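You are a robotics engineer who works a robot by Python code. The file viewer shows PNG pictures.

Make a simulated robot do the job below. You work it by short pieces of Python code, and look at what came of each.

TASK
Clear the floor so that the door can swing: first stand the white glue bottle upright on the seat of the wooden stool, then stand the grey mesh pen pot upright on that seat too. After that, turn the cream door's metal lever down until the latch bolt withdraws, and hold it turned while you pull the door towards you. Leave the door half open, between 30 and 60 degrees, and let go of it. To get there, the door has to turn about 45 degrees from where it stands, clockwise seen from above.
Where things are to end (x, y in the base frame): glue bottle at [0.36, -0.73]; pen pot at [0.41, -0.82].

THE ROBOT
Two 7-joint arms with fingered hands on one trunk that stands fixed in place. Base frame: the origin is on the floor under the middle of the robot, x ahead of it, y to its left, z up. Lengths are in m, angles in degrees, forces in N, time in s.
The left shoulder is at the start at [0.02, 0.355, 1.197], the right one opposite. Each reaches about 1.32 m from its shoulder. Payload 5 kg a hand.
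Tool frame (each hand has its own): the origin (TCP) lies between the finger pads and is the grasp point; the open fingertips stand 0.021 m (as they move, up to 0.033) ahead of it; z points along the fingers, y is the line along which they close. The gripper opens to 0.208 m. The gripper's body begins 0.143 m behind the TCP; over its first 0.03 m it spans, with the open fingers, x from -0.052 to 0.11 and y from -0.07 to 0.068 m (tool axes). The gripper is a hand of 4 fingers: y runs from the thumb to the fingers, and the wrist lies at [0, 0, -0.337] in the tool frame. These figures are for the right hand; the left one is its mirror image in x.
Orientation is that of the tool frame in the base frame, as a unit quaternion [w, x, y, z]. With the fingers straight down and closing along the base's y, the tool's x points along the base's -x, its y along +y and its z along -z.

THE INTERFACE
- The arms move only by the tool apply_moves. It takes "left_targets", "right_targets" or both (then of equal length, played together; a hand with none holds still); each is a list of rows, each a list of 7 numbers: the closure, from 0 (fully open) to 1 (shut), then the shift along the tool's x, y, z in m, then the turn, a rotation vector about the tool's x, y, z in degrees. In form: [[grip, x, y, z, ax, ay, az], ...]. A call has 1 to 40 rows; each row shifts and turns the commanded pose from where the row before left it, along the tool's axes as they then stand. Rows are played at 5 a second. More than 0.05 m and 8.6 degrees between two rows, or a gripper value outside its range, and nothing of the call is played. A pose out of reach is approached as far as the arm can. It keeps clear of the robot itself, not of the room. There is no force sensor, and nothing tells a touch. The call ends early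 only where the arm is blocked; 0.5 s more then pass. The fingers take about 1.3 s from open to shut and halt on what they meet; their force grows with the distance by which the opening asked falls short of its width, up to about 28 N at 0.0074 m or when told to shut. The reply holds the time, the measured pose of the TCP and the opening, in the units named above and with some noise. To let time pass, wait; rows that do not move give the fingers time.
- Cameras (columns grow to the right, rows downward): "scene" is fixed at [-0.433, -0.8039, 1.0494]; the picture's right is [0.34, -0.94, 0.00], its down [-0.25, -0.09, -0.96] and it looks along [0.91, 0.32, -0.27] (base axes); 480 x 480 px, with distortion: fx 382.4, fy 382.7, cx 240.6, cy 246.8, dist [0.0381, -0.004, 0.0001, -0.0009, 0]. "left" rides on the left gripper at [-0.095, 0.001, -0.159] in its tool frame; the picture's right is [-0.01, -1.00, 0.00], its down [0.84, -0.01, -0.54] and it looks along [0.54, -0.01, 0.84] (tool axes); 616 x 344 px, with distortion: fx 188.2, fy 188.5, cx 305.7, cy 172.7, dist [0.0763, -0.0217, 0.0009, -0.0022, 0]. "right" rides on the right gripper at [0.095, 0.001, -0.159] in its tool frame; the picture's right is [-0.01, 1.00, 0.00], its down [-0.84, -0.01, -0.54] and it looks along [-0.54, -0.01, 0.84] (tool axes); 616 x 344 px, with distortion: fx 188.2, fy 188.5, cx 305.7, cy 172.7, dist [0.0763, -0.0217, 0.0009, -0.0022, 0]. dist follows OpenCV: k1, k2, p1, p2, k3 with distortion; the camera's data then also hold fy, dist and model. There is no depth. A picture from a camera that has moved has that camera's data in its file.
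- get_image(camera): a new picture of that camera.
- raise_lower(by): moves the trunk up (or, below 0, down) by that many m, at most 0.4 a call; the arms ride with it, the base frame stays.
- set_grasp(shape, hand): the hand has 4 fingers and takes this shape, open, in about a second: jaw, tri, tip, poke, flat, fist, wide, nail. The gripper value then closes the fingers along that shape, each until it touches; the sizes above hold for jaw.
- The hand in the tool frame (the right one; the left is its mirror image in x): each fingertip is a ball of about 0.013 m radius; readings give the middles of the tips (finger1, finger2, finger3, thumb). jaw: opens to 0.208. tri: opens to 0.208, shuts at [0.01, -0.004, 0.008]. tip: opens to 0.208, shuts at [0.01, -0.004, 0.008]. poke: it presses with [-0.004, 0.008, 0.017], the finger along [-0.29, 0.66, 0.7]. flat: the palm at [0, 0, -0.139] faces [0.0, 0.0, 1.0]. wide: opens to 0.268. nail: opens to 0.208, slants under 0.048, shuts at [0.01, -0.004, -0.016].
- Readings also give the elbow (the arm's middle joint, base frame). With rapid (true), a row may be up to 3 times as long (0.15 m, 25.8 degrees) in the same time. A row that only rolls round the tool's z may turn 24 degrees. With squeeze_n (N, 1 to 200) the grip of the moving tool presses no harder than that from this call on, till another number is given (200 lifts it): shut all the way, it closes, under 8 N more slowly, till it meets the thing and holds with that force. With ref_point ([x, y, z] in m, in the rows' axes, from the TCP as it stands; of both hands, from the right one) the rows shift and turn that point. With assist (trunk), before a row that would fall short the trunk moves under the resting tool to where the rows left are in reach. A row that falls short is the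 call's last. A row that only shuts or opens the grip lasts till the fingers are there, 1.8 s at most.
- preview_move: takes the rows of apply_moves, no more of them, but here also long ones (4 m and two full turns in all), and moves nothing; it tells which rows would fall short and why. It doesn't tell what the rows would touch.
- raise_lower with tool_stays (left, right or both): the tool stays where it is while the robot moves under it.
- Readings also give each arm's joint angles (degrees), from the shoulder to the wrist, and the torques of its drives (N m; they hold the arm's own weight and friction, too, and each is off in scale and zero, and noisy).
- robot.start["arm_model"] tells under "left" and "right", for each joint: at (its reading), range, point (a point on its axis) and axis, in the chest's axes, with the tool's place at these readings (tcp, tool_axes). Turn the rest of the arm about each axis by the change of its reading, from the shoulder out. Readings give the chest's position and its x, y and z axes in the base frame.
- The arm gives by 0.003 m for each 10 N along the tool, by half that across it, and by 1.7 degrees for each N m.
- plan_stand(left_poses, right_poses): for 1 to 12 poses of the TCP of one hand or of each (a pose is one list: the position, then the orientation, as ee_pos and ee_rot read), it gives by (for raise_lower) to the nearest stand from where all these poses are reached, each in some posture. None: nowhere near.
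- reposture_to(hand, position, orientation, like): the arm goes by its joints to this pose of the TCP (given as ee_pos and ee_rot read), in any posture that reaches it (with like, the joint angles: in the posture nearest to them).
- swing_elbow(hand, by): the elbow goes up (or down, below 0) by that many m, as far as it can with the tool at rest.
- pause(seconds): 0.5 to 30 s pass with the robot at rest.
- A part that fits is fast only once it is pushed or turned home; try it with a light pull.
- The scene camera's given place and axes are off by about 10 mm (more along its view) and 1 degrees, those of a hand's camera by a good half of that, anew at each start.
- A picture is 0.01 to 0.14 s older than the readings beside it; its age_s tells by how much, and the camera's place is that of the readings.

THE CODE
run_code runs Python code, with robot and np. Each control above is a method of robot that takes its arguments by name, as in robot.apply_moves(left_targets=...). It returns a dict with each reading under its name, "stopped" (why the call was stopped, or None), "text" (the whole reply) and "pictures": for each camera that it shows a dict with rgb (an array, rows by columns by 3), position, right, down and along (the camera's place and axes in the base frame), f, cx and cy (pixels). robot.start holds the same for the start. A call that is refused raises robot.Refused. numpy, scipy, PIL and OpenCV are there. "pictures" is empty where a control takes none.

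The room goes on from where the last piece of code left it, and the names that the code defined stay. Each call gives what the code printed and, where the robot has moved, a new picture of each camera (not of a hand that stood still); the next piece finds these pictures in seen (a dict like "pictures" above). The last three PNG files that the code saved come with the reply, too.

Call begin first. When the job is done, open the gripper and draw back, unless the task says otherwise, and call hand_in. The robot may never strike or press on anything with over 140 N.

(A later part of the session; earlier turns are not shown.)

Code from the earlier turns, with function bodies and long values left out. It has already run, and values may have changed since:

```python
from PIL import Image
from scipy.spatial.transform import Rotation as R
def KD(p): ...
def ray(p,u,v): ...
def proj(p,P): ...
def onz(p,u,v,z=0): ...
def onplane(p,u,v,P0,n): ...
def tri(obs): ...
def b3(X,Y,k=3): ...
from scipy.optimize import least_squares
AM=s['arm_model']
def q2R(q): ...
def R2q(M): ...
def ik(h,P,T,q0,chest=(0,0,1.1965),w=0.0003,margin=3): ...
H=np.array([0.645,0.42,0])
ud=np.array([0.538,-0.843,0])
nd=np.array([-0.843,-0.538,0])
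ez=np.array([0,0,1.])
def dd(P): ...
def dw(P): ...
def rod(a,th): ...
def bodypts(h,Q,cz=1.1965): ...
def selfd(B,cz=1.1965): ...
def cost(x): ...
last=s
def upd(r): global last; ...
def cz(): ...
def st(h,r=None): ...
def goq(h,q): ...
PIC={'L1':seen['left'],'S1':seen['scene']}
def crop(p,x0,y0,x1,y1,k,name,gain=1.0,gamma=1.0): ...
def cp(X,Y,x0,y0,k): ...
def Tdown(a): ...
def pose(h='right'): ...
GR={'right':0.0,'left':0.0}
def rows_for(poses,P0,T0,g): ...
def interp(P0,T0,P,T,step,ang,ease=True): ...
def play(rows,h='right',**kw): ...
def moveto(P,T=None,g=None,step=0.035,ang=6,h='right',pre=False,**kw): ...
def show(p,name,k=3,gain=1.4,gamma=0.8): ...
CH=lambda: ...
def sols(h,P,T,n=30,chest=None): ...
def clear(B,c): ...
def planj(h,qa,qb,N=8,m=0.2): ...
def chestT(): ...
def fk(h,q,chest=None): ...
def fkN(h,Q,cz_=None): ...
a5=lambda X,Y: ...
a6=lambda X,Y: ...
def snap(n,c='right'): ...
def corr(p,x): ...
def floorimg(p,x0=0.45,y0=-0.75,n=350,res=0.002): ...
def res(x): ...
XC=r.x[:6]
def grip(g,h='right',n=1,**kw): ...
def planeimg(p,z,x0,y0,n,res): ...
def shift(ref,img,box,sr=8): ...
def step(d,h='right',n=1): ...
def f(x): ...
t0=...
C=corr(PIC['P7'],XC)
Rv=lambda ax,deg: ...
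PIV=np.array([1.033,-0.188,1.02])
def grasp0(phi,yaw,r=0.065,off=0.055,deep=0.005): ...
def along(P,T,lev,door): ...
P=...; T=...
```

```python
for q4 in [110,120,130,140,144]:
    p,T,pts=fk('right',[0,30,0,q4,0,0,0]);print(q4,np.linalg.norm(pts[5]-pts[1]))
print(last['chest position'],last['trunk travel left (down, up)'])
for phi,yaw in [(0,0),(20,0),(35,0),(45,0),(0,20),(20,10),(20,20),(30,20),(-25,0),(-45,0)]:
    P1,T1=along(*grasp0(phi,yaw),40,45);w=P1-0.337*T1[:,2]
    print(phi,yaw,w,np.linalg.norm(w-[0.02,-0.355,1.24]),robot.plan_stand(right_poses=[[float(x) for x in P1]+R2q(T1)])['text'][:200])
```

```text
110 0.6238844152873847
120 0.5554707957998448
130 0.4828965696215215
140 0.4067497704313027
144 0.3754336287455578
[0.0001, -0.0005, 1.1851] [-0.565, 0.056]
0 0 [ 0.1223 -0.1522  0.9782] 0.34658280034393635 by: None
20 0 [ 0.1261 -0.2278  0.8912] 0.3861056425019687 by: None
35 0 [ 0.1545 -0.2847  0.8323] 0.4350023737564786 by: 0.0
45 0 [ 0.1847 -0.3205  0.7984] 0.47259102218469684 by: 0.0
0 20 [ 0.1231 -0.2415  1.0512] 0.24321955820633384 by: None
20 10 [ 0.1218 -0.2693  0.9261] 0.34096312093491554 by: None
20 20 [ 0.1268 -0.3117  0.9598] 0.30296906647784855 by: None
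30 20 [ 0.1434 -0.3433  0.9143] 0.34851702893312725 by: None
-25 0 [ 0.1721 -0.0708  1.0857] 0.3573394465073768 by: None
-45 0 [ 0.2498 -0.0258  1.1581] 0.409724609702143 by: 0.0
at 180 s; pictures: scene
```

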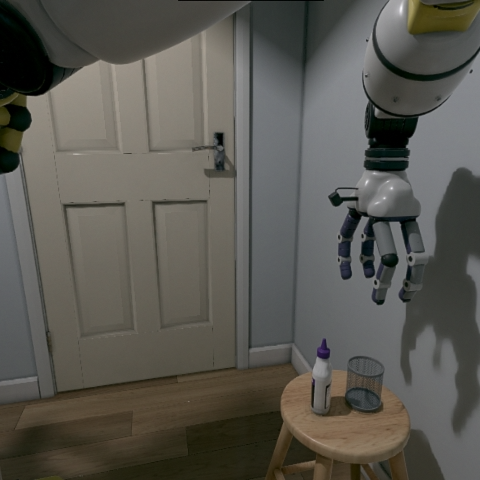

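```python
moveto([0.56,-0.52,0.78],Tdown(32),step=0.035)
upd(robot.raise_lower(by=0.05));st('right');print(last['trunk travel left (down, up)'])
def track(poses,q0,h='right'):
    rg=np.array(AM[h]['range']);mid=rg.mean(1);out=[];q=np.array(q0,float)
    for P,T in poses:
        def f(x):
            p,M,_=fkN(h,x[None]);return np.r_[100*(p[0]-P),30*R.from_matrix(T.T@M[0]).as_rotvec(),0.01*np.radians(x-q),0.02*((x-mid)/(rg[:,1]-mid))**3]
        r=least_squares(f,np.clip(q,rg[:,0]+.1,rg[:,1]-.1),bounds=(rg[:,0],rg[:,1]));q=r.x;out.append((q,np.linalg.norm(r.fun[:3])/100))
    return out
for phi in [30,38]:
    P,T=grasp0(phi,0)
    seq=[(0,0),(20,0),(40,0),(40,10),(40,20),(40,30),(40,40),(40,45),(20,45),(0,45)]
    poses=[along(P,T,l,d) for l,d in seq];poses.append((poses[-1][0]-0.06*poses[-1][1][:,2],poses[-1][1]));seq.append('back')
    for q0 in [[40,60,-50,90,70,40,-20],[40,60,-50,90,-110,-40,160]]:
        print(phi)
        for sq,(q,e) in zip(seq,track(poses,q0)):
            pts=fk('right',q)[2];print('  ',sq,q.round(0),round(e,4),'el',pts[3].round(2),'wr',pts[5].round(2))
```

```text
err [-0.0001 -0.0006 -0.0023] 0.26
right t 183.1 pos [0.5599, -0.5206, 0.7777] rot [0.001, 0.485, 0.874, -0.002] open 0.1142 q [43.2, 65.9, -42.7, 118.0, 75.7, -100.8, 11.2] elbow [0.1998, -0.8103, 1.0386] cz 1.1878
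right t 184.3 pos [0.5612, -0.521, 0.8305] rot [0.001, 0.485, 0.875, 0.0] open 0.1142 q [40.2, 64.6, -38.4, 118.1, 75.0, -102.9, 10.6] elbow [0.1969, -0.8063, 1.0679] cz 1.2358
[-0.615, 0.006]
30
   (0, 0) [ 43.  32. -60.  82.  65.  36. -15.] 0.0 el [ 0.34 -0.6   0.92] wr [ 0.71 -0.32  0.85]
   (20, 0) [ 48.  35. -67.  75.  49.  40. -12.] 0.0 el [ 0.36 -0.62  0.95] wr [ 0.74 -0.37  0.84]
   (40, 0) [ 53.  36. -72.  69.  34.  43. -13.] 0.0 el [ 0.37 -0.63  0.99] wr [ 0.77 -0.42  0.85]
   (40, 10) [ 32.  45. -53.  94.  44.  29. -35.] 0.0 el [ 0.24 -0.7   0.93] wr [ 0.63 -0.43  0.85]
   (40, 20) [  5.  41. -28. 113.  48.  18. -55.] 0.0 el [ 0.09 -0.67  0.84] wr [ 0.48 -0.41  0.85]
   (40, 30) [-17.  27. -15. 128.  44.  12. -69.] 0.0 el [-0.08 -0.58  0.79] wr [ 0.34 -0.37  0.85]
   (40, 40) [-35.  17. -16. 137.  40.  17. -83.] 0.0 el [-0.23 -0.49  0.81] wr [ 0.2  -0.31  0.85]
   (40, 45) [-41.  16. -23. 139.  44.  25. -96.] 0.0 el [-0.27 -0.49  0.84] wr [ 0.14 -0.27  0.85]
   (20, 45) [-32.  19. -35. 135.  53.  42. -93.] 0.0 el [-0.21 -0.5   0.8 ] wr [ 0.16 -0.21  0.84]
   (0, 45) [-24.  17. -45. 133.  58.  55. -87.] 0.0 el [-0.15 -0.48  0.77] wr [ 0.17 -0.15  0.85]
   back [-24.  22. -52. 131.  55.  65. -86.] 0.0 el [-0.16 -0.52  0.78] wr [ 0.12 -0.14  0.82]
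30
   (0, 0) [  52.   35.  -75.   82. -103.  -44.  161.] 0.0 el [ 0.37 -0.62  0.97] wr [ 0.71 -0.32  0.85]
   (20, 0) [  63.   37.  -93.   75. -108.  -51.  159.] 0.0 el [ 0.4  -0.63  1.04] wr [ 0.74 -0.37  0.84]
   (40, 0) [  71.   37. -105.   69. -115.  -54.  154.] 0.0 el [ 0.42 -0.63  1.09] wr [ 0.77 -0.42  0.85]
   (40, 10) [  61.   51.  -95.   94. -104.  -48.  128.] 0.0 el [ 0.33 -0.73  1.06] wr [ 0.63 -0.43  0.85]
   (40, 20) [ 46.  59. -85. 113. -92. -50. 102.] 0.0 el [ 0.24 -0.77  1.03] wr [ 0.48 -0.41  0.85]
   (40, 30) [ 30.  61. -79. 128. -87. -60.  80.] 0.0 el [ 0.16 -0.79  1.  ] wr [ 0.34 -0.37  0.85]
   (40, 40) [ 10.  56. -73. 137. -92. -69.  61.] 0.0 el [ 0.09 -0.76  0.93] wr [ 0.2  -0.31  0.85]
   (40, 45) [ -1.  50. -70. 139. -99. -70.  53.] 0.0 el [ 0.03 -0.72  0.88] wr [ 0.14 -0.27  0.85]
   (20, 45) [  -4.   39.  -66.  135. -106.  -72.   69.] 0.0 el [ 0.01 -0.65  0.82] wr [ 0.16 -0.21  0.84]
   (0, 45) [  -6.   29.  -62.  133. -110.  -75.   82.] 0.0 el [-0.01 -0.58  0.78] wr [ 0.17 -0.15  0.85]
   back [ -11.   29.  -65.  131. -117.  -77.   86.] 0.0 el [-0.05 -0.57  0.78] wr [ 0.12 -0.14  0.82]
38
   (0, 0) [ 44.  28. -62.  74.  58.  47.  -9.] 0.0 el [ 0.35 -0.57  0.91] wr [ 0.73 -0.3   0.82]
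   (20, 0) [ 49.  30. -68.  66.  43.  52.  -6.] 0.0 el [ 0.37 -0.58  0.94] wr [ 0.77 -0.37  0.81]
   (40, 0) [ 54.  31. -71.  58.  28.  56.  -7.] 0.0 el [ 0.39 -0.59  0.98] wr [ 0.81 -0.43  0.82]
   (40, 10) [ 36.  43. -58.  86.  36.  41. -26.] 0.0 el [ 0.27 -0.68  0.93] wr [ 0.66 -0.44  0.82]
   (40, 20) [ 14.  47. -41. 107.  45.  33. -48.] 0.0 el [ 0.14 -0.71  0.89] wr [ 0.51 -0.43  0.82]
   (40, 30) [ -9.  42. -27. 122.  51.  29. -70.] 0.0 el [-0.01 -0.69  0.85] wr [ 0.36 -0.4   0.82]
   (40, 40) [-26.  35. -26. 133.  52.  33. -89.] 0.0 el [-0.14 -0.64  0.84] wr [ 0.23 -0.34  0.82]
   (40, 45) [ -31.   34.  -32.  135.   53.   40. -100.] 0.0 el [-0.17 -0.63  0.85] wr [ 0.16 -0.3   0.82]
   (20, 45) [-23.  29. -42. 131.  53.  53. -91.] 0.0 el [-0.13 -0.58  0.8 ] wr [ 0.18 -0.22  0.81]
   (0, 45) [-17.  22. -47. 128.  53.  63. -82.] 0.0 el [-0.1  -0.52  0.77] wr [ 0.19 -0.15  0.82]
   back [-20.  23. -52. 125.  49.  69. -79.] 0.0 el [-0.12 -0.53  0.78] wr [ 0.15 -0.14  0.78]
38
   (0, 0) [  53.   31.  -79.   74. -107.  -56.  167.] 0.0 el [ 0.39 -0.59  0.97] wr [ 0.73 -0.3   0.82]
   (20, 0) [  64.   32.  -97.   66. -112.  -63.  164.] 0.0 el [ 0.42 -0.59  1.03] wr [ 0.77 -0.37  0.81]
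   (40, 0) [  70.   31. -108.   58. -119.  -67.  160.] 0.0 el [ 0.45 -0.59  1.07] wr [ 0.81 -0.43  0.82]
   (40, 10) [  64.   47. -100.   86. -112.  -58.  137.] 0.0 el [ 0.35 -0.71  1.07] wr [ 0.66 -0.44  0.82]
   (40, 20) [  50.   57.  -91.  107. -104.  -56.  114.] 0.0 el [ 0.26 -0.77  1.04] wr [ 0.51 -0.43  0.82]
   (40, 30) [ 34.  62. -83. 122. -98. -61.  91.] 0.0 el [ 0.18 -0.79  1.01] wr [ 0.36 -0.4   0.82]
   (40, 40) [  15.   59.  -77.  133. -100.  -68.   71.] 0.0 el [ 0.11 -0.77  0.95] wr [ 0.23 -0.33  0.82]
   (40, 45) [   3.   54.  -73.  135. -106.  -70.   62.] 0.0 el [ 0.05 -0.75  0.91] wr [ 0.16 -0.3   0.82]
   (20, 45) [   0.   42.  -68.  131. -112.  -74.   76.] 0.0 el [ 0.04 -0.67  0.84] wr [ 0.18 -0.22  0.81]
   (0, 45) [  -2.   31.  -64.  128. -116.  -78.   88.] 0.0 el [ 0.02 -0.59  0.78] wr [ 0.19 -0.15  0.82]
   back [  -7.   30.  -65.  125. -123.  -81.   92.] 0.0 el [-0.02 -0.58  0.78] wr [ 0.15 -0.14  0.78]
at 184 s; pictures: scene, right, left
```

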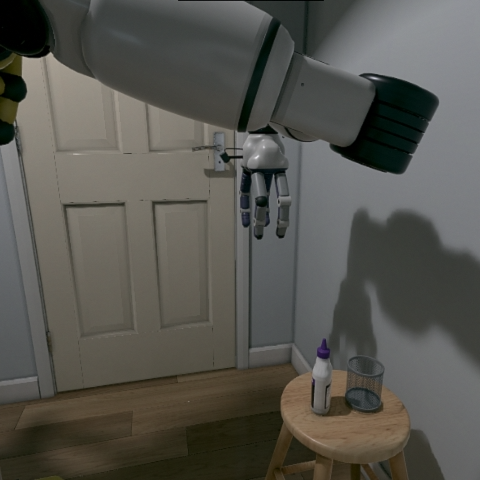

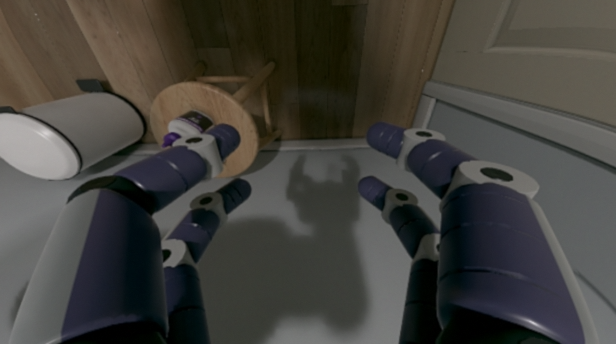

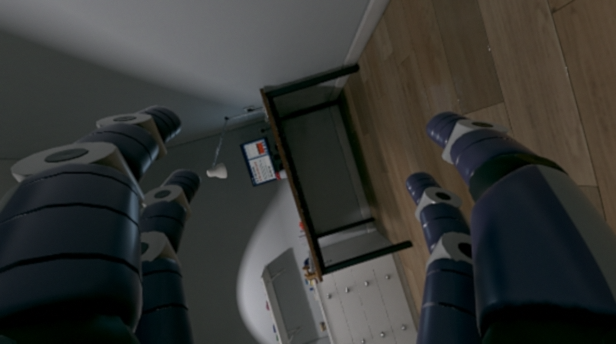

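```python
STOP=0.63
P,T=grasp0(15,0);Pv=P-0.17*T[:,2]
qb,e=ik('right',Pv,T,[35,45,-50,105,70,25,-15]);print(qb,e)
qa=np.array(last['right_joint angles']);Q=np.linspace(qa,qb,7)
cl=[{k:float(v.min().round(2)) for k,v in clear(b,cz()).items()} for b in bodypts('right',Q)]
for q,c in zip(Q,cl): print(q.round(0),c)
if min(min(c.values()) for c in cl)>0.12:
    for i in [2,4,6]: goq('right',Q[i]);st('right')
    grip(0.3);upd(robot.pause(seconds=0.5));show(snap('D1'),'a.png',3,1.3,0.85)
```

```text
[ 23.7322  49.9358 -46.7161 109.1177  84.4614  20.0469 -35.1264] 9.592348319680023e-07
[  40.   65.  -38.  118.   75. -103.   11.] {'door': 0.46, 'wall': 0.28, 'self': 0.38, 'floor': 0.63, 'stool': 0.2}
[ 37.  62. -40. 117.  77. -82.   3.] {'door': 0.35, 'wall': 0.28, 'self': 0.39, 'floor': 0.57, 'stool': 0.2}
[ 35.  60. -41. 115.  78. -62.  -5.] {'door': 0.27, 'wall': 0.29, 'self': 0.39, 'floor': 0.54, 'stool': 0.29}
[ 32.  57. -43. 114.  80. -41. -12.] {'door': 0.22, 'wall': 0.3, 'self': 0.4, 'floor': 0.54, 'stool': 0.37}
[ 29.  55. -44. 112.  81. -21. -20.] {'door': 0.2, 'wall': 0.32, 'self': 0.4, 'floor': 0.57, 'stool': 0.34}
[ 26.  52. -45. 111.  83.  -0. -28.] {'door': 0.21, 'wall': 0.33, 'self': 0.4, 'floor': 0.62, 'stool': 0.31}
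[ 24.  50. -47. 109.  84.  20. -35.] {'door': 0.18, 'wall': 0.35, 'self': 0.4, 'floor': 0.66, 'stool': 0.28}
right t 186.2 pos [0.6787, -0.3162, 0.809] rot [0.048, 0.362, 0.874, 0.319] open 0.1143 q [34.6, 59.4, -40.8, 114.9, 77.9, -62.5, -4.8] elbow [0.2043, -0.7837, 1.0234] cz 1.2371
right t 188.2 pos [0.7689, -0.2105, 0.8891] rot [0.183, 0.29, 0.744, 0.573] open 0.1143 q [29.1, 54.8, -43.8, 112.1, 81.5, -21.0, -20.2] elbow [0.1975, -0.7574, 0.9728] cz 1.2376
Traceback (most recent call last):
  File "code39", line 9, in <module>
    for i in [2,4,6]: goq('right',Q[i]);st('right')
                      ~~~^^^^^^^^^^^^^^
  File "code5", line 14, in goq
    return upd(robot.reposture_to(hand=h,position=[float(x) for x in p],orientation=R2q(T),like=[float(x) for x in q]))
               ~~~~~~~~~~~~~~~~~~^^^^^^^^^^^^^^^^^^^^^^^^^^^^^^^^^^^^^^^^^^^^^^^^^^^^^^^^^^^^^^^^^^^^^^^^^^^^^^^^^^^^^
Refused: it found no way there; nothing moved
at 188 s; pictures: scene, right
```

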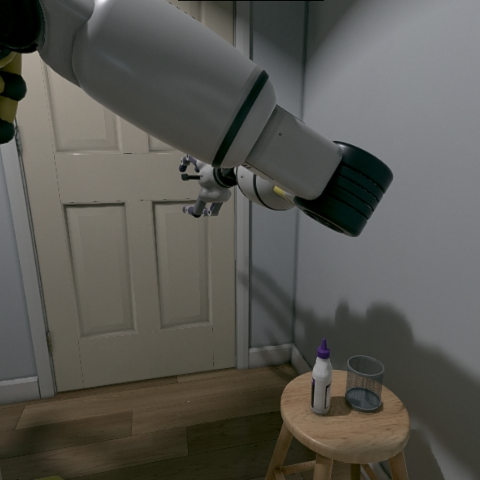

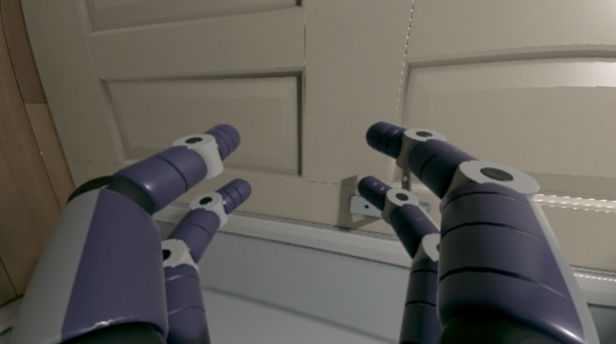

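```python
P,T=grasp0(33,0);Pv=P-0.15*T[:,2]
qb,e=ik('right',Pv,T,[30,45,-50,105,75,35,-25]);print(qb,e)
qa=np.array(last['right_joint angles']);Q=np.linspace(qa,qb,5)
for q,b in zip(Q,bodypts('right',Q)): print(q.round(0),{k:float(v.min().round(2)) for k,v in clear(b,cz()).items()},b[4])
print(moveto(Pv,T,pre=True))
try:
    goq('right',qb);st('right')
except robot.Refused as ex: print(ex)
```

```text
[ 32.5486  39.885  -61.6207  87.0442  59.0871  48.3713 -11.6434] 4.772709543662977e-07
[ 29.  55. -44. 112.  82. -21. -20.] {'door': 0.2, 'wall': 0.32, 'self': 0.39, 'floor': 0.58, 'stool': 0.35} [ 0.7669 -0.2089  0.8901]
[ 30.  51. -48. 106.  76.  -4. -18.] {'door': 0.18, 'wall': 0.33, 'self': 0.4, 'floor': 0.58, 'stool': 0.31} [ 0.8298 -0.2166  0.9005]
[ 31.  47. -53. 100.  70.  14. -16.] {'door': 0.15, 'wall': 0.34, 'self': 0.4, 'floor': 0.59, 'stool': 0.27} [ 0.865  -0.2255  0.9136]
[ 32.  44. -57.  93.  65.  31. -14.] {'door': 0.12, 'wall': 0.36, 'self': 0.4, 'floor': 0.61, 'stool': 0.24} [ 0.8712 -0.2301  0.9279]
[ 33.  40. -62.  87.  59.  48. -12.] {'door': 0.11, 'wall': 0.37, 'self': 0.4, 'floor': 0.56, 'stool': 0.21} [ 0.8491 -0.2282  0.941 ]
every row is in reach
right fingertips at the last pose, as now bent (base frame): [[0.806, -0.219, 1.005], [0.838, -0.267, 1.005], [0.902, -0.226, 0.888], [0.869, -0.177, 0.889]]
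it found no way there; nothing moved
at 188 s; pictures: scene
```

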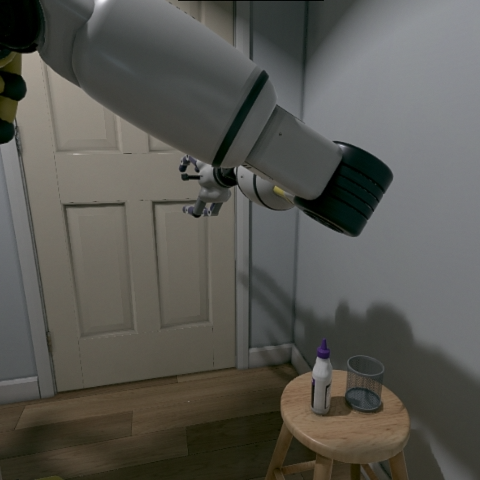

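```python
P,T=grasp0(30,0);Pv=P-0.18*T[:,2]
qb,e=ik('right',Pv,T,[30,45,-50,105,75,35,-25]);print(qb,e)
Q=np.linspace(np.array(last['right_joint angles']),qb,13)
print(min(((b-H)@nd).min() for b in bodypts('right',Q)))
poses=[fk('right',q)[:2] for q in Q[1:]]
play(rows_for(poses,*pose(),GR['right']));st('right')
upd(robot.pause(seconds=0.5));show(snap('D1'),'a.png',3,1.3,0.85)
```

```text
[ 29.6971  43.7857 -60.5231  92.1837  60.9506  45.7915 -13.629 ] 3.894633809423053e-07
0.14444889346548195
right t 191.1 pos [0.8216, -0.2428, 0.9324] rot [0.415, 0.241, 0.439, 0.759] open 0.1143 q [27.3, 43.1, -57.2, 92.9, 58.7, 44.0, -12.7] elbow [0.2202, -0.6802, 0.8991] cz 1.2383
at 192 s; pictures: scene, right, a.png
```

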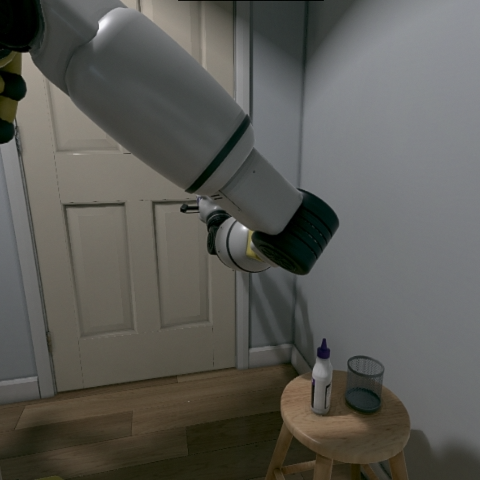

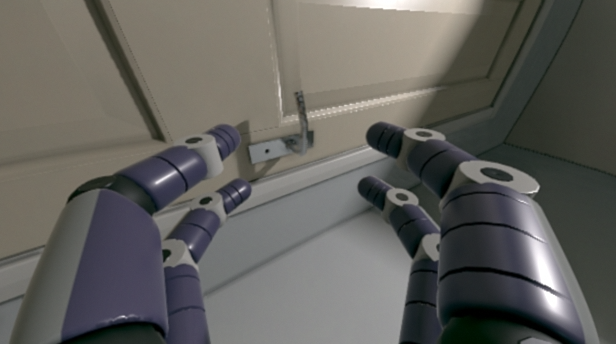

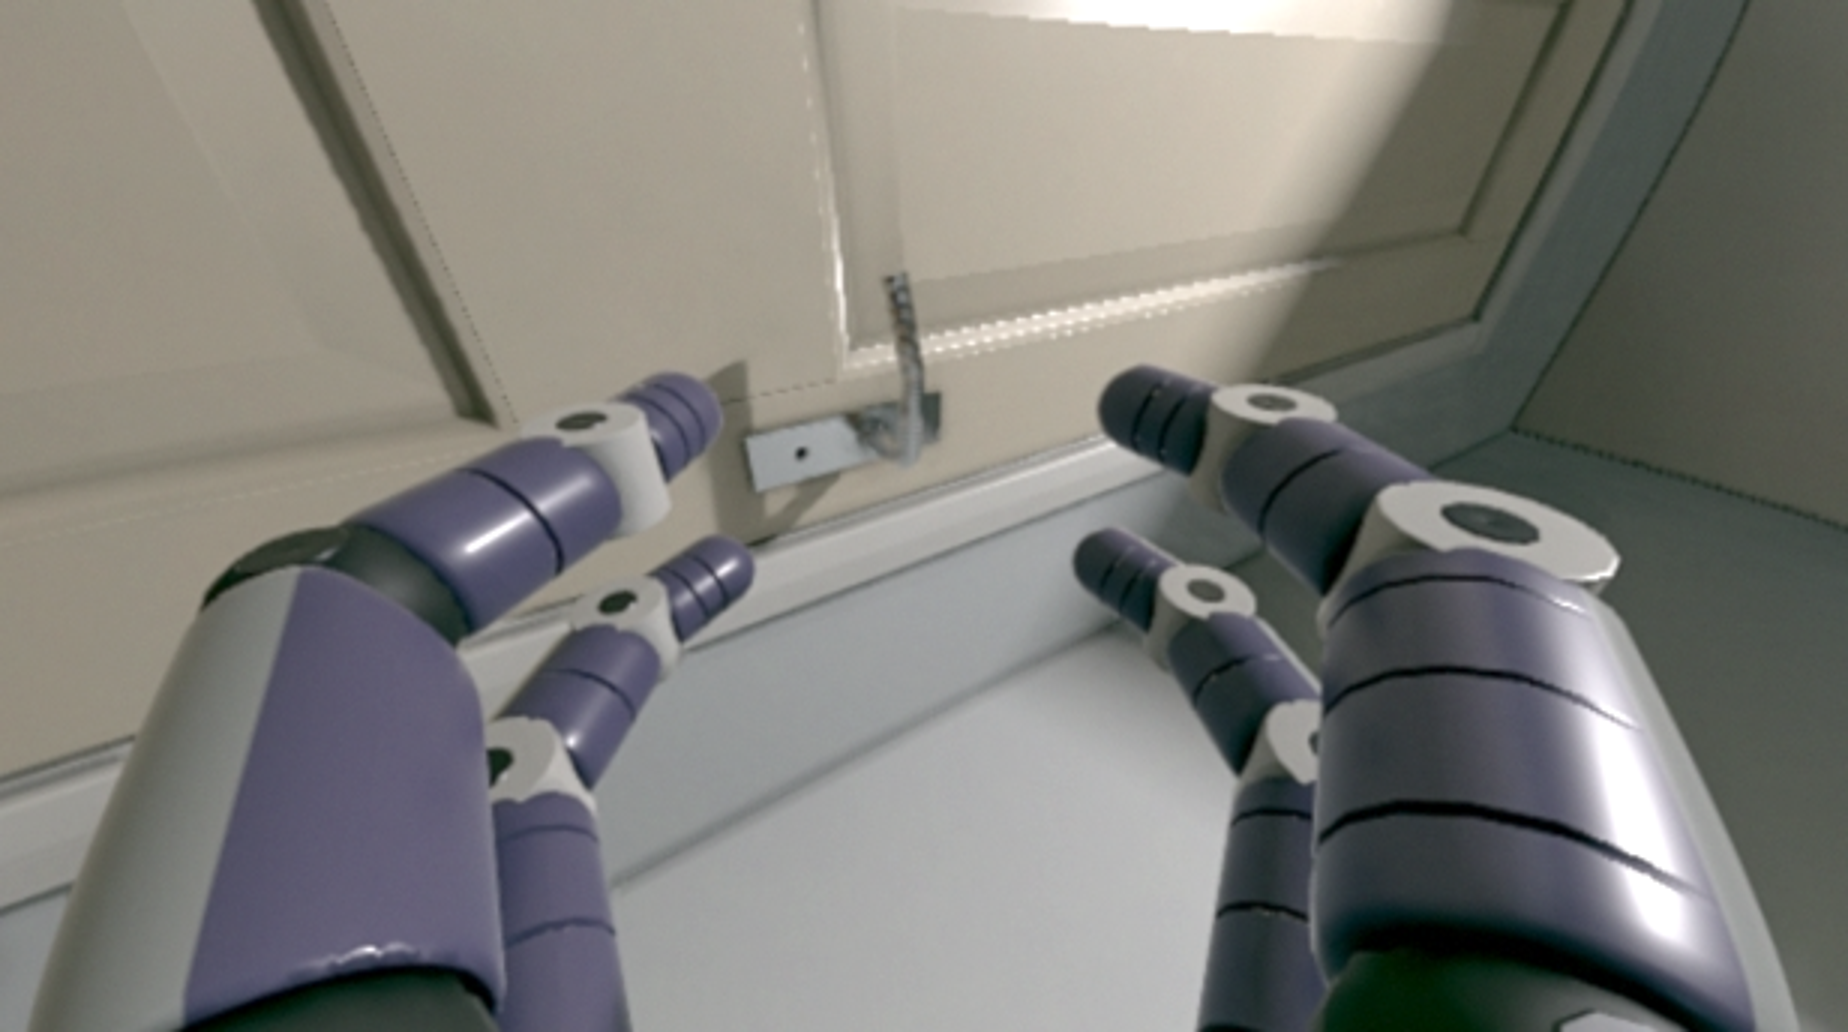

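```python
def dpose(u,d,z,phi,yaw=0):
    T=Rv(ez,yaw)@Rv(ud,phi)@np.stack([-ud,ez,-nd],1);return H+u*ud+d*nd+z*ez,T
def dco(P): P=np.array(P)-H;return np.stack([P@ud,P@nd,P@ez],-1)
print(dco(PIV),dco(pose()[0]))
for n,a in [('D2',(0.66,0.155,0.94,30)),('D3',(0.77,0.155,0.99,30)),('D4',(0.73,0.155,1.13,28)),('D5',(0.62,0.155,1.11,28))]:
    moveto(*dpose(*a),step=0.03);upd(robot.pause(seconds=0.6));snap(n)
    print(proj(corr(PIC[n],XC),[PIV,PIV-0.11*ud+0.055*nd]))
ims=[np.array(Image.fromarray(PIC[n]['rgb']).resize((924,516),Image.BICUBIC)) for n in ['D2','D3','D4','D5']]
Image.fromarray(np.vstack([np.hstack(ims[:2]),np.hstack(ims[2:])])).save('a.png')
```

```text
[0.7213 0.     1.02  ] [0.6537 0.2074 0.9323]
err [ 0.0008 -0.0015 -0.0003] 0.47
right t 192.4 pos [0.8702, -0.2213, 0.9397] rot [0.418, 0.239, 0.435, 0.76] open 0.1143 q [31.5, 38.2, -57.6, 86.5, 56.8, 42.8, -10.2] elbow [0.2562, -0.6462, 0.889] cz 1.2383
[[298.656  147.5894]
 [315.4497  89.8465]]
err [0.0013 0.0002 0.0009] 0.41
right t 194.8 pos [0.9299, -0.3123, 0.9909] rot [0.414, 0.238, 0.438, 0.761] open 0.1143 q [38.9, 43.5, -58.9, 81.4, 54.9, 42.7, 1.8] elbow [0.2818, -0.6852, 0.946] cz 1.2382
[[266.8225  88.3041]
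 [272.6261 -36.8001]]
err [-0.0015  0.0003 -0.0009] 0.22
right t 197.5 pos [0.9056, -0.2785, 1.1291] rot [0.411, 0.249, 0.451, 0.752] open 0.1143 q [37.6, 46.7, -48.1, 99.2, 69.7, 24.8, -13.9] elbow [0.264, -0.705, 0.9603] cz 1.2388
[[169.603  131.6724]
 [103.9928  13.2455]]
err [ 0.0008  0.0014 -0.0004] 0.21
right t 199.8 pos [0.8487, -0.1847, 1.1096] rot [0.413, 0.249, 0.452, 0.751] open 0.1143 q [28.1, 37.8, -41.3, 107.0, 79.1, 19.3, -35.8] elbow [0.243, -0.6472, 0.88] cz 1.2366
[[212.3704 193.7198]
 [190.4414 144.677 ]]
at 200 s; pictures: scene, right, a.png
```

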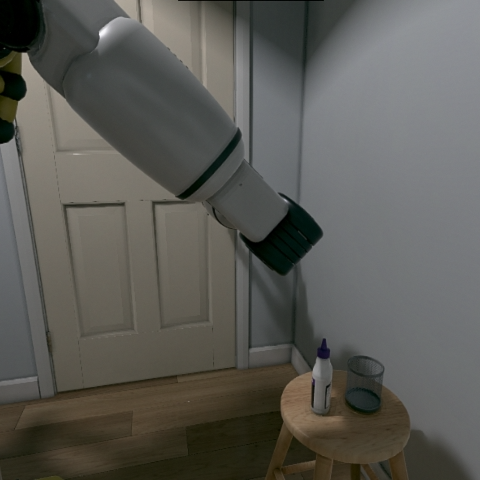

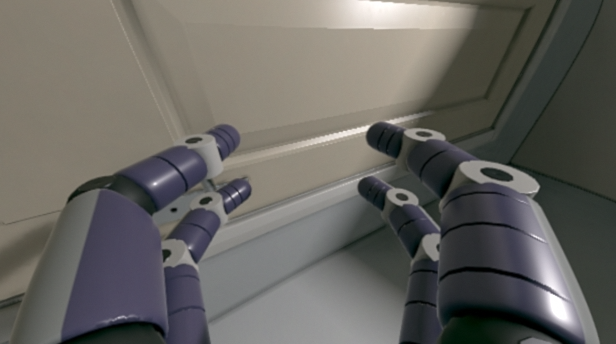

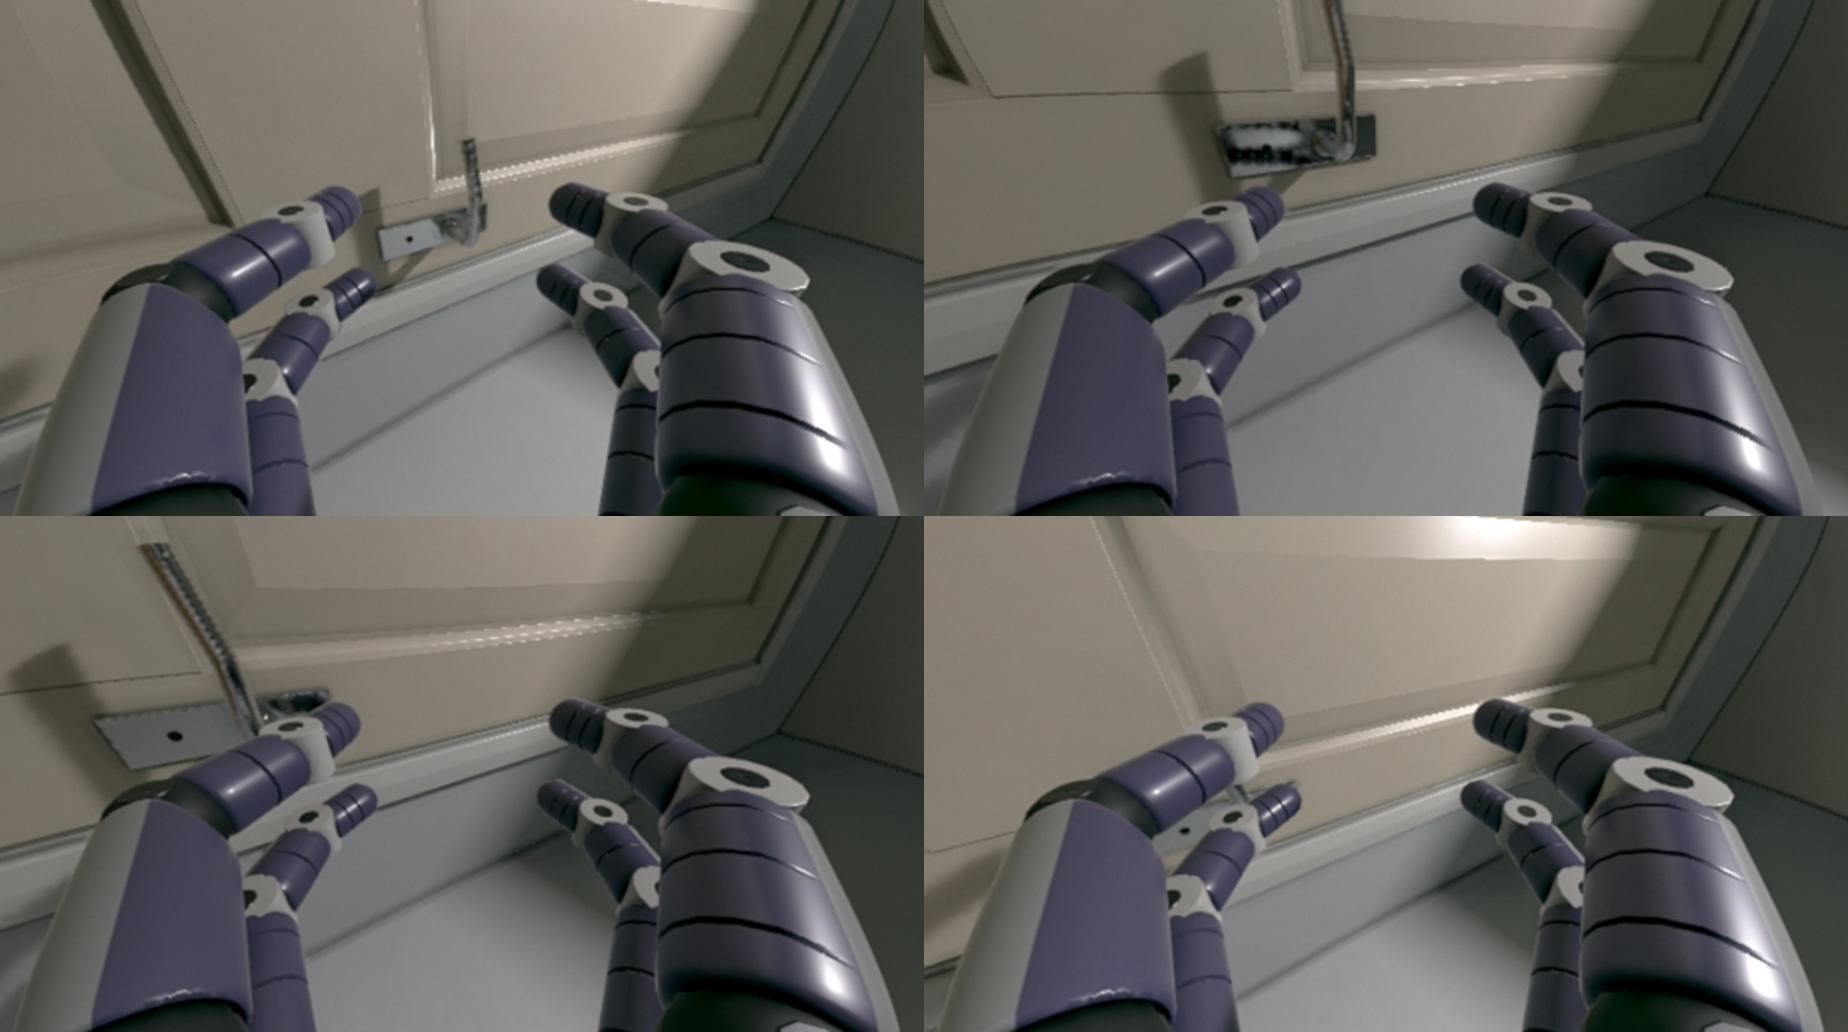

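```python
for n,a in [('D6',(0.725,0.155,1.05,28)),('D7',(0.725,0.155,0.88,30))]:
    moveto(*dpose(*a),step=0.03);upd(robot.pause(seconds=0.6));snap(n)
BOX={'D2':(235,70),'D3':(180,0),'D4':(60,0),'D6':(150,0),'D7':(260,10),'D1':(230,70)}
def tile(ns,name,w=150,k=6):
    ims=[]
    for n in ns:
        x0,y0=BOX[n];a=(255*np.clip(PIC[n]['rgb']/255.*1.25,0,1)).astype(np.uint8)
        ims.append(np.array(Image.fromarray(a).crop((x0,y0,x0+w,y0+w+20)).resize((w*k,(w+20)*k),Image.BICUBIC)))
    Image.fromarray(np.hstack(ims)).save(name)
tile(['D2','D3'],'a.png');tile(['D4','D6'],'b.png');tile(['D7','D1'],'c.png')
```

```text
err [-0.0006 -0.      0.0035] 0.36
right t 202.5 pos [0.9038, -0.2746, 1.0535] rot [0.413, 0.245, 0.453, 0.751] open 0.1143 q [36.5, 45.5, -53.2, 93.8, 63.0, 31.8, -9.2] elbow [0.2623, -0.7004, 0.9473] cz 1.2365
err [ 0.0013 -0.0004 -0.0028] 0.53
right t 205.2 pos [0.9057, -0.275, 0.8772] rot [0.415, 0.237, 0.437, 0.762] open 0.1143 q [35.0, 36.9, -62.3, 72.2, 51.0, 51.6, 1.2] elbow [0.2782, -0.635, 0.8994] cz 1.2366
at 206 s; pictures: scene, right, a.png, b.png, c.png
```

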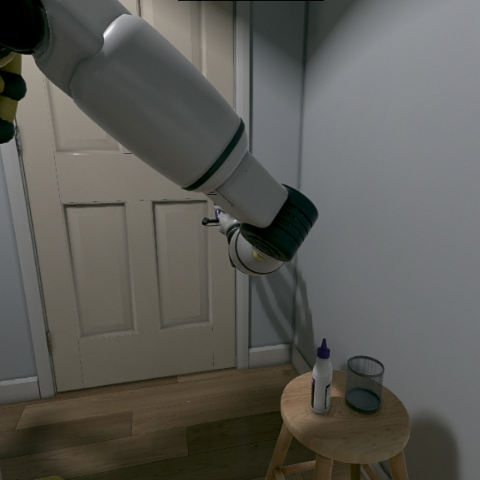

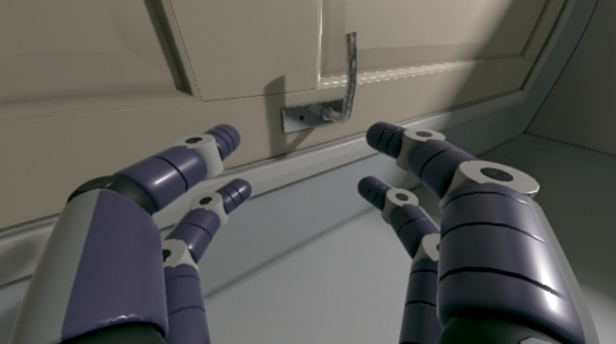

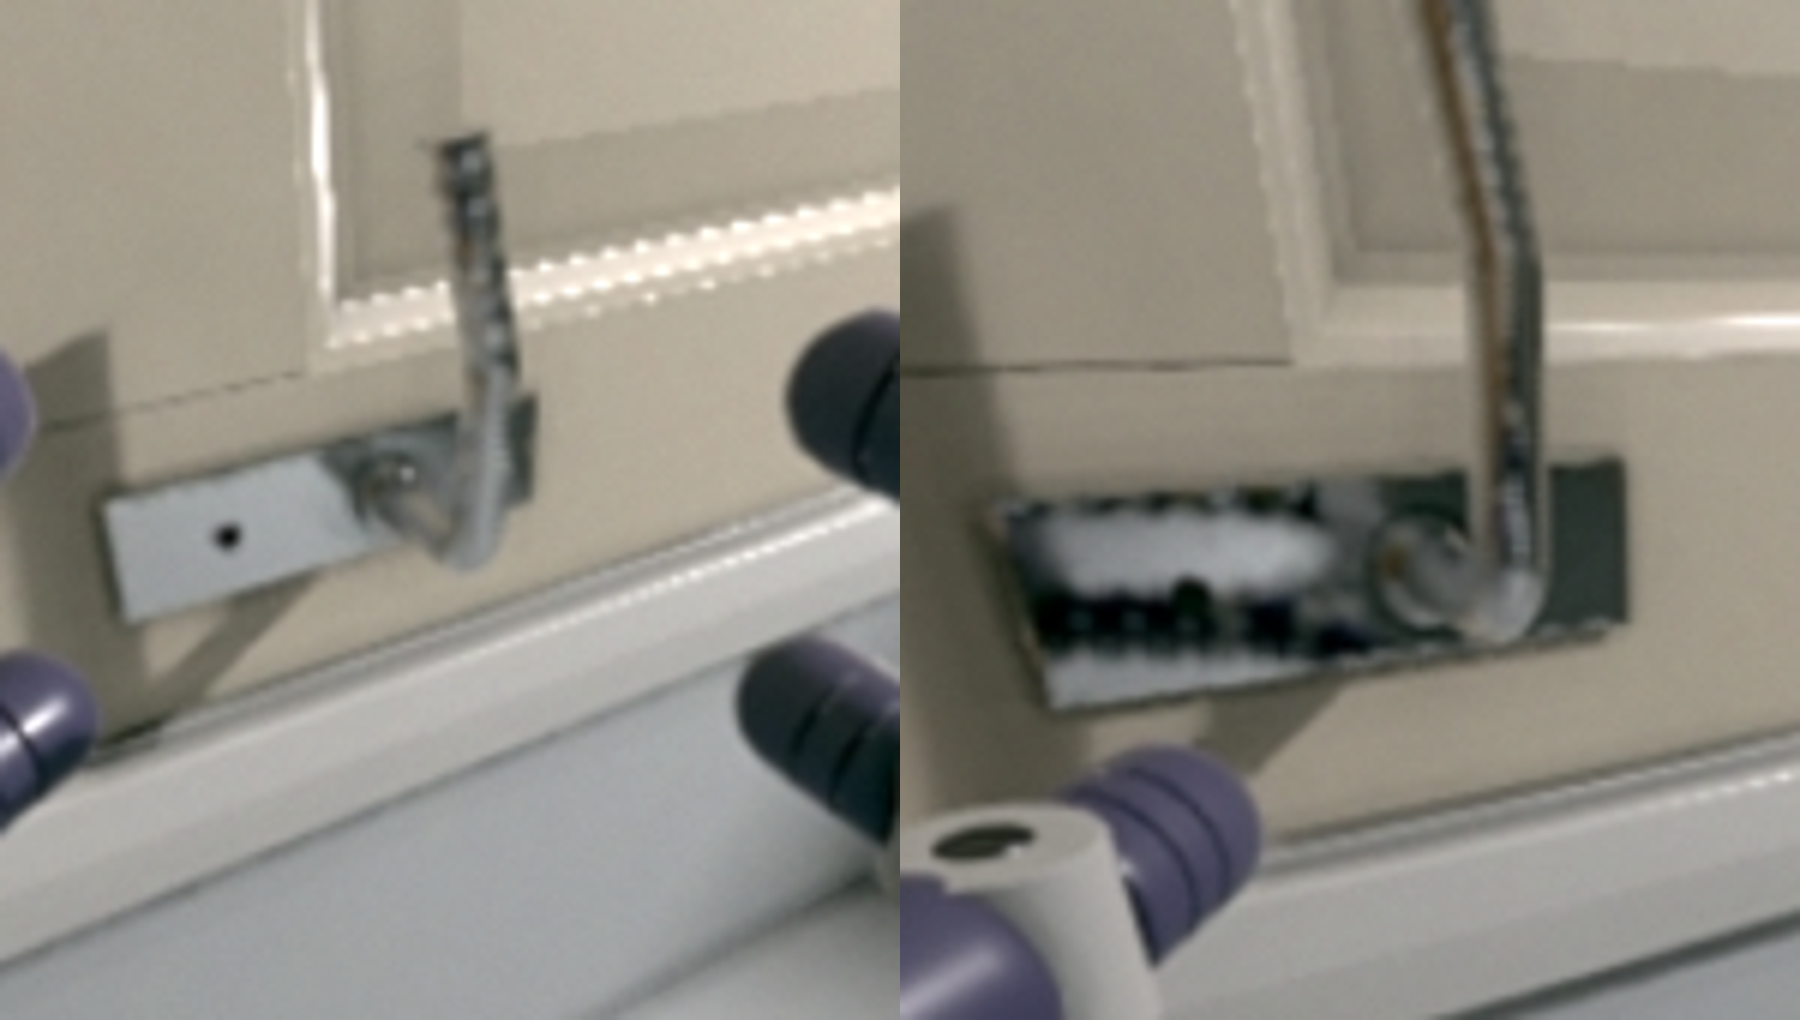

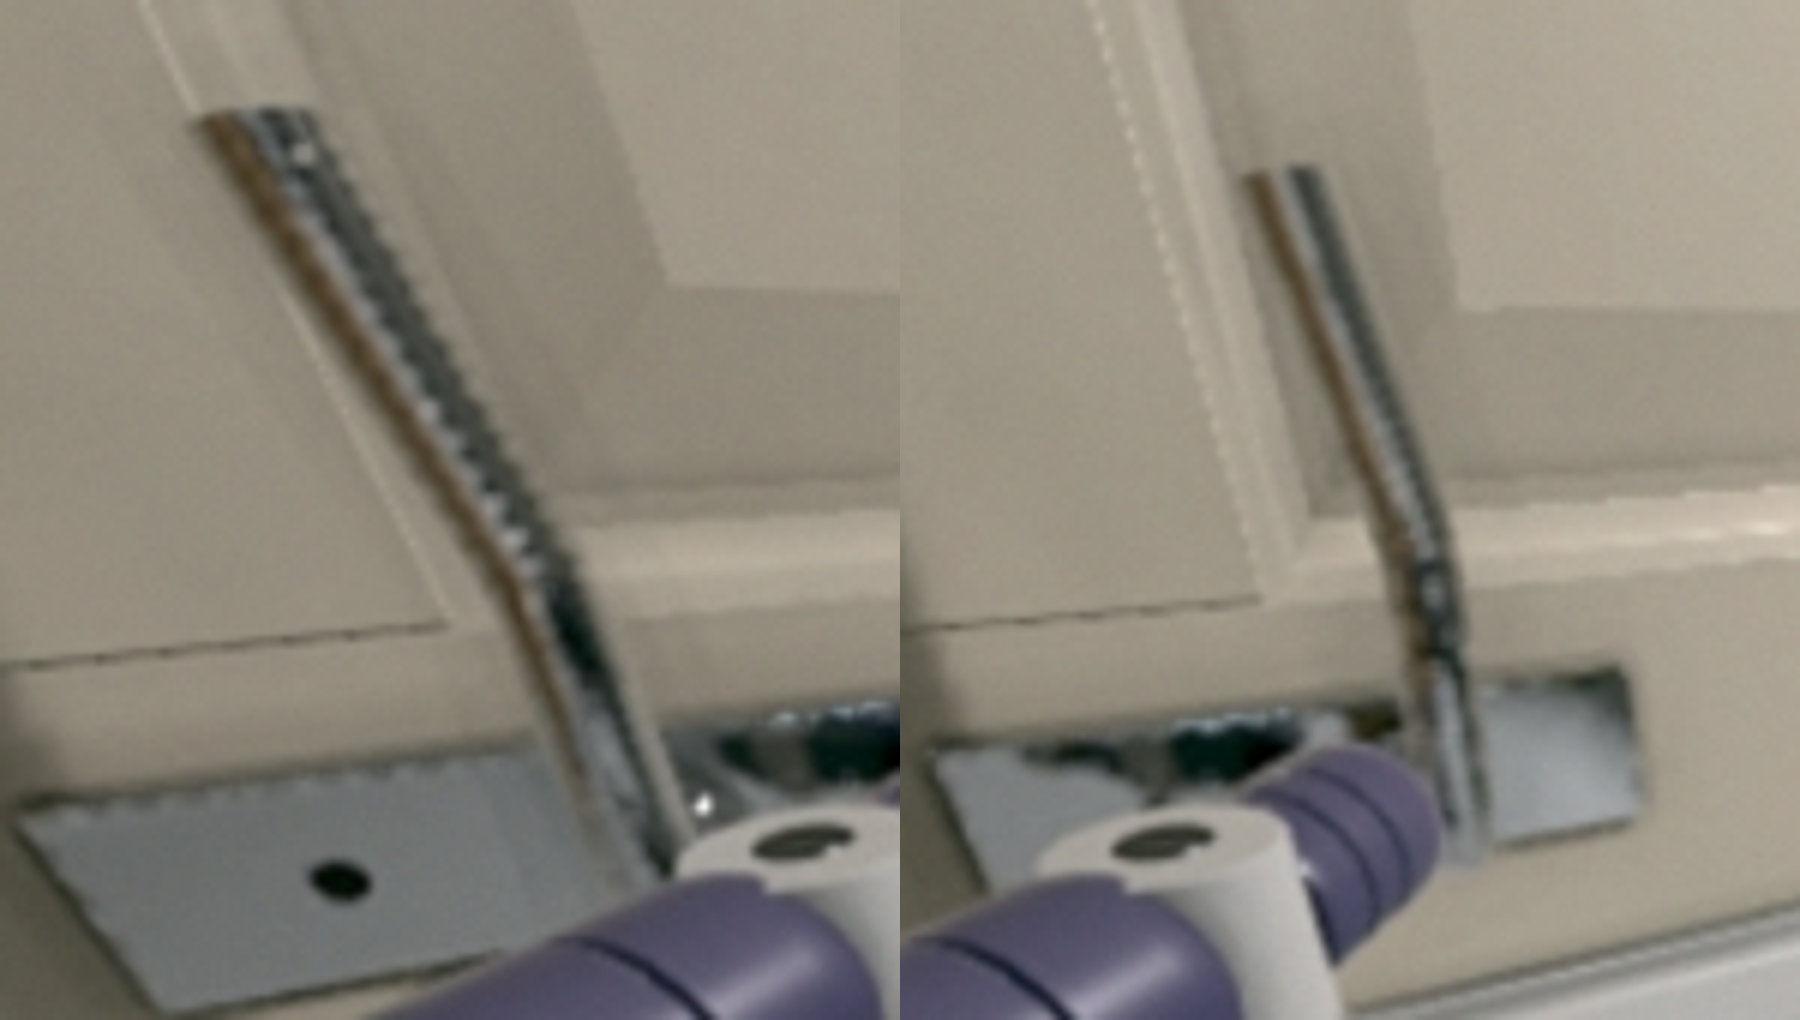

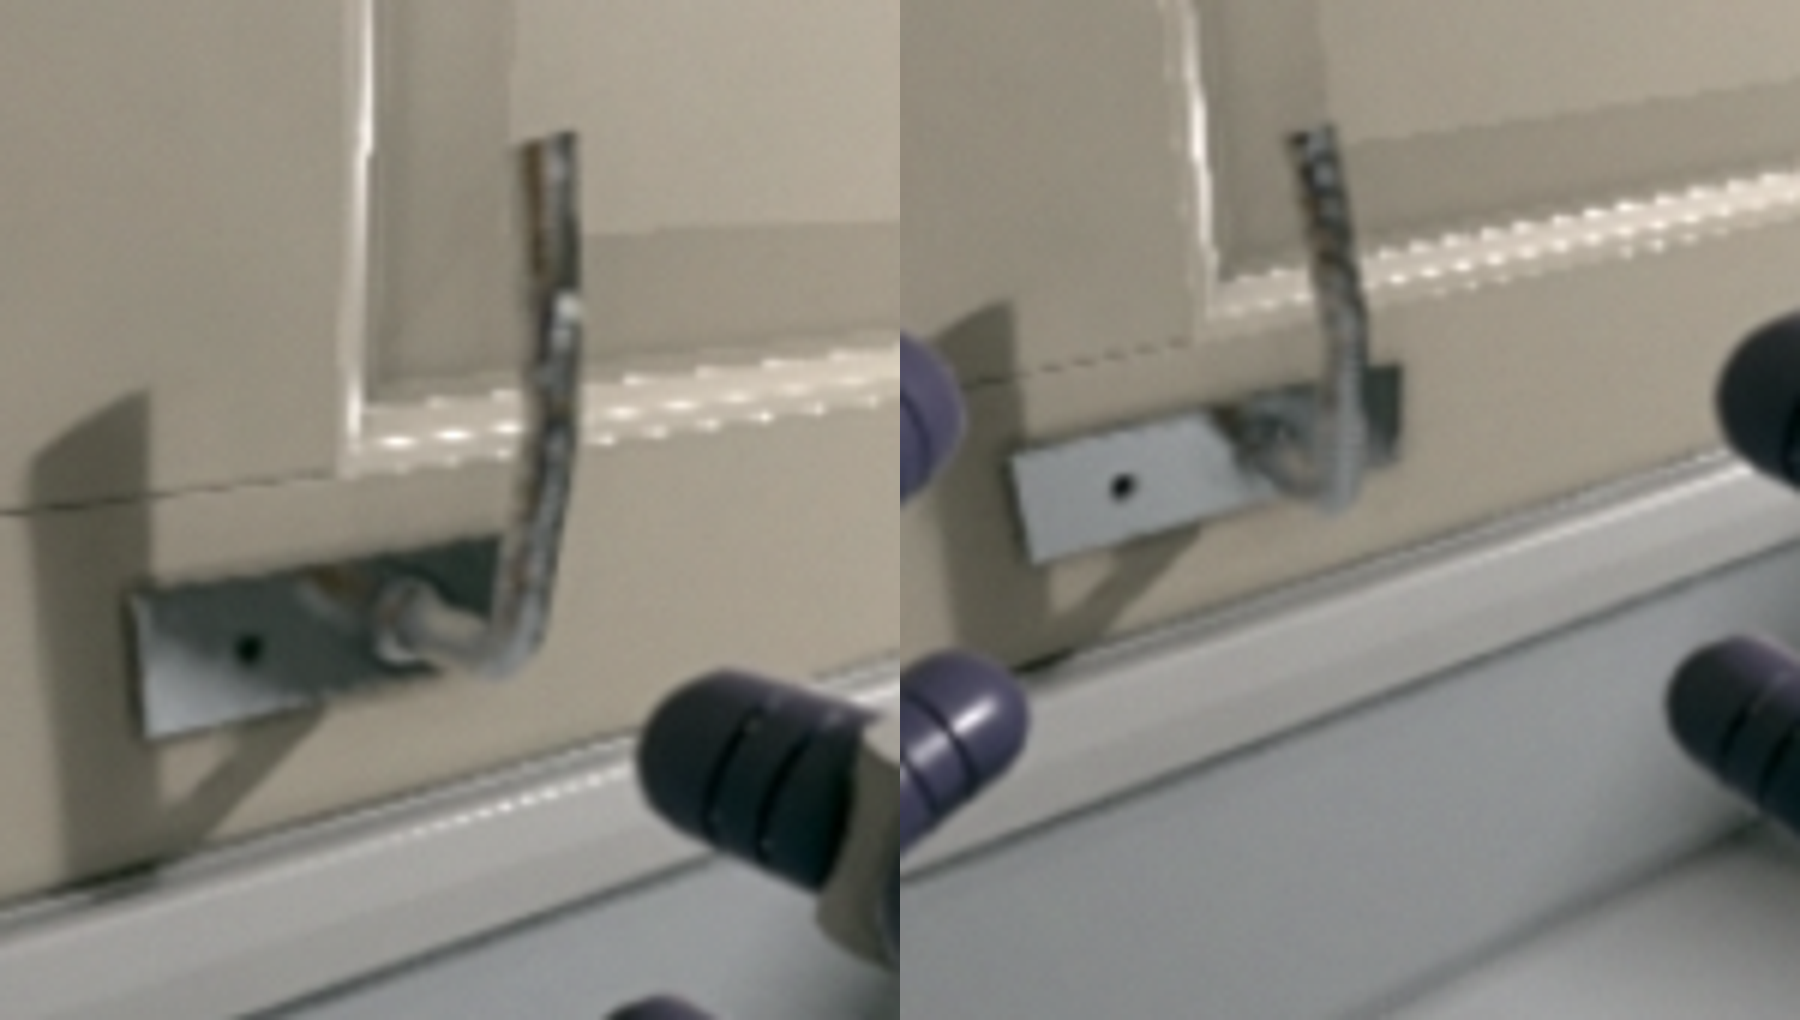

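```python
def ob(n,X,Y):
    return (n,)+cp(X%900,Y,*BOX[n],6)
F={'key':[('D2',228,536),('D3',1190,596),('D4',340,881),('D7',249,650),('D1',1123,485)],
'seam':[('D2',303,372),('D3',1293,361),('D4',445,625),('D6',1262,598),('D7',335,471),('D1',1195,341)],
'pl_bl':[('D2',104,499),('D3',985,508),('D4',18,815),('D6',928,752),('D7',133,597),('D1',1012,455)],
'pl_br':[('D2',125,624),('D3',1052,712),('D7',147,742),('D1',1033,566)],
'pl_tl':[('D2',538,395),('D3',1622,458),('D6',1625,666),('D1',1401,364)],
'pl_tr':[('D2',530,500),('D3',1627,622),('D6',1640,818),('D1',1398,460)],
'tip':[('D2',461,147),('D4',252,114),('D6',1281,171),('D7',547,138),('D1',1312,135)],
'bend':[('D2',490,370),('D3',1505,275),('D4',537,580),('D6',1416,545),('D7',550,440),('D1',1345,330)],
'elbow':[('D2',468,540),('D3',1505,600),('D7',512,645),('D1',1335,490)],
'collar':[('D2',385,490),('D3',1418,570),('D7',405,618)]}
LV={}
for k,o in F.items():
    X,e=tri([(corr(PIC[ob(*a)[0]],XC),*ob(*a)[1:]) for a in o]);LV[k]=X
    X0,e0=tri([(PIC[ob(*a)[0]],*ob(*a)[1:]) for a in o])
    print(k,dco(X),(e*1000).round(1),'| nominal',dco(X0),(e0*1000).round(1))
```

```text
key [ 0.7298 -0.0007  0.9652] [0.4 1.7 0.4 1.  1.7] | nominal [0.7295 0.0014 0.9591] [0.6 1.3 1.1 0.5 2.3]
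seam [ 0.6861 -0.0059  0.998 ] [1.1 0.8 0.7 1.1 0.7 1.9] | nominal [ 0.6859 -0.0043  0.992 ] [0.8 0.2 0.8 0.5 0.4 1.7]
pl_bl [ 0.7095 -0.002   0.9306] [1.  1.5 0.9 1.9 1.5 1.8] | nominal [0.7094 0.0013 0.9244] [1.7 1.3 0.9 1.4 1.1 1.8]
pl_br [ 0.7508 -0.0013  0.9304] [0.5 1.2 1.  1.5] | nominal [ 0.7512 -0.0008  0.9249] [0.2 1.4 0.9 1.5]
pl_tl [0.7073 0.0042 1.0754] [1.1 1.7 0.5 1.1] | nominal [0.7079 0.0014 1.0717] [1.2 0.9 0.6 1.4]
pl_tr [0.7477 0.0023 1.0759] [0.9 1.  1.4 1.7] | nominal [ 0.749  -0.0014  1.0724] [1.  0.4 2.2 2.3]
tip [0.6151 0.0514 1.0152] [1.6 1.6 2.  1.  1. ] | nominal [0.6152 0.0535 1.0101] [1.8 1.1 1.3 1.  0.6]
bend [0.6705 0.0537 1.0229] [1.2 0.9 1.2 3.7 3.9 1.5] | nominal [0.671  0.0549 1.0182] [1.1 0.4 0.2 3.1 3.5 1.9]
elbow [0.7263 0.0475 1.0215] [0.9 2.9 1.7 1.5] | nominal [0.7272 0.0464 1.0177] [0.6 2.7 1.9 1.6]
collar [0.728  0.0043 1.0172] [1.4 1.5 1.1] | nominal [0.7284 0.0033 1.0128] [1.1 1.4 0.9]
at 206 s; pictures: none, as the robot has not moved
```

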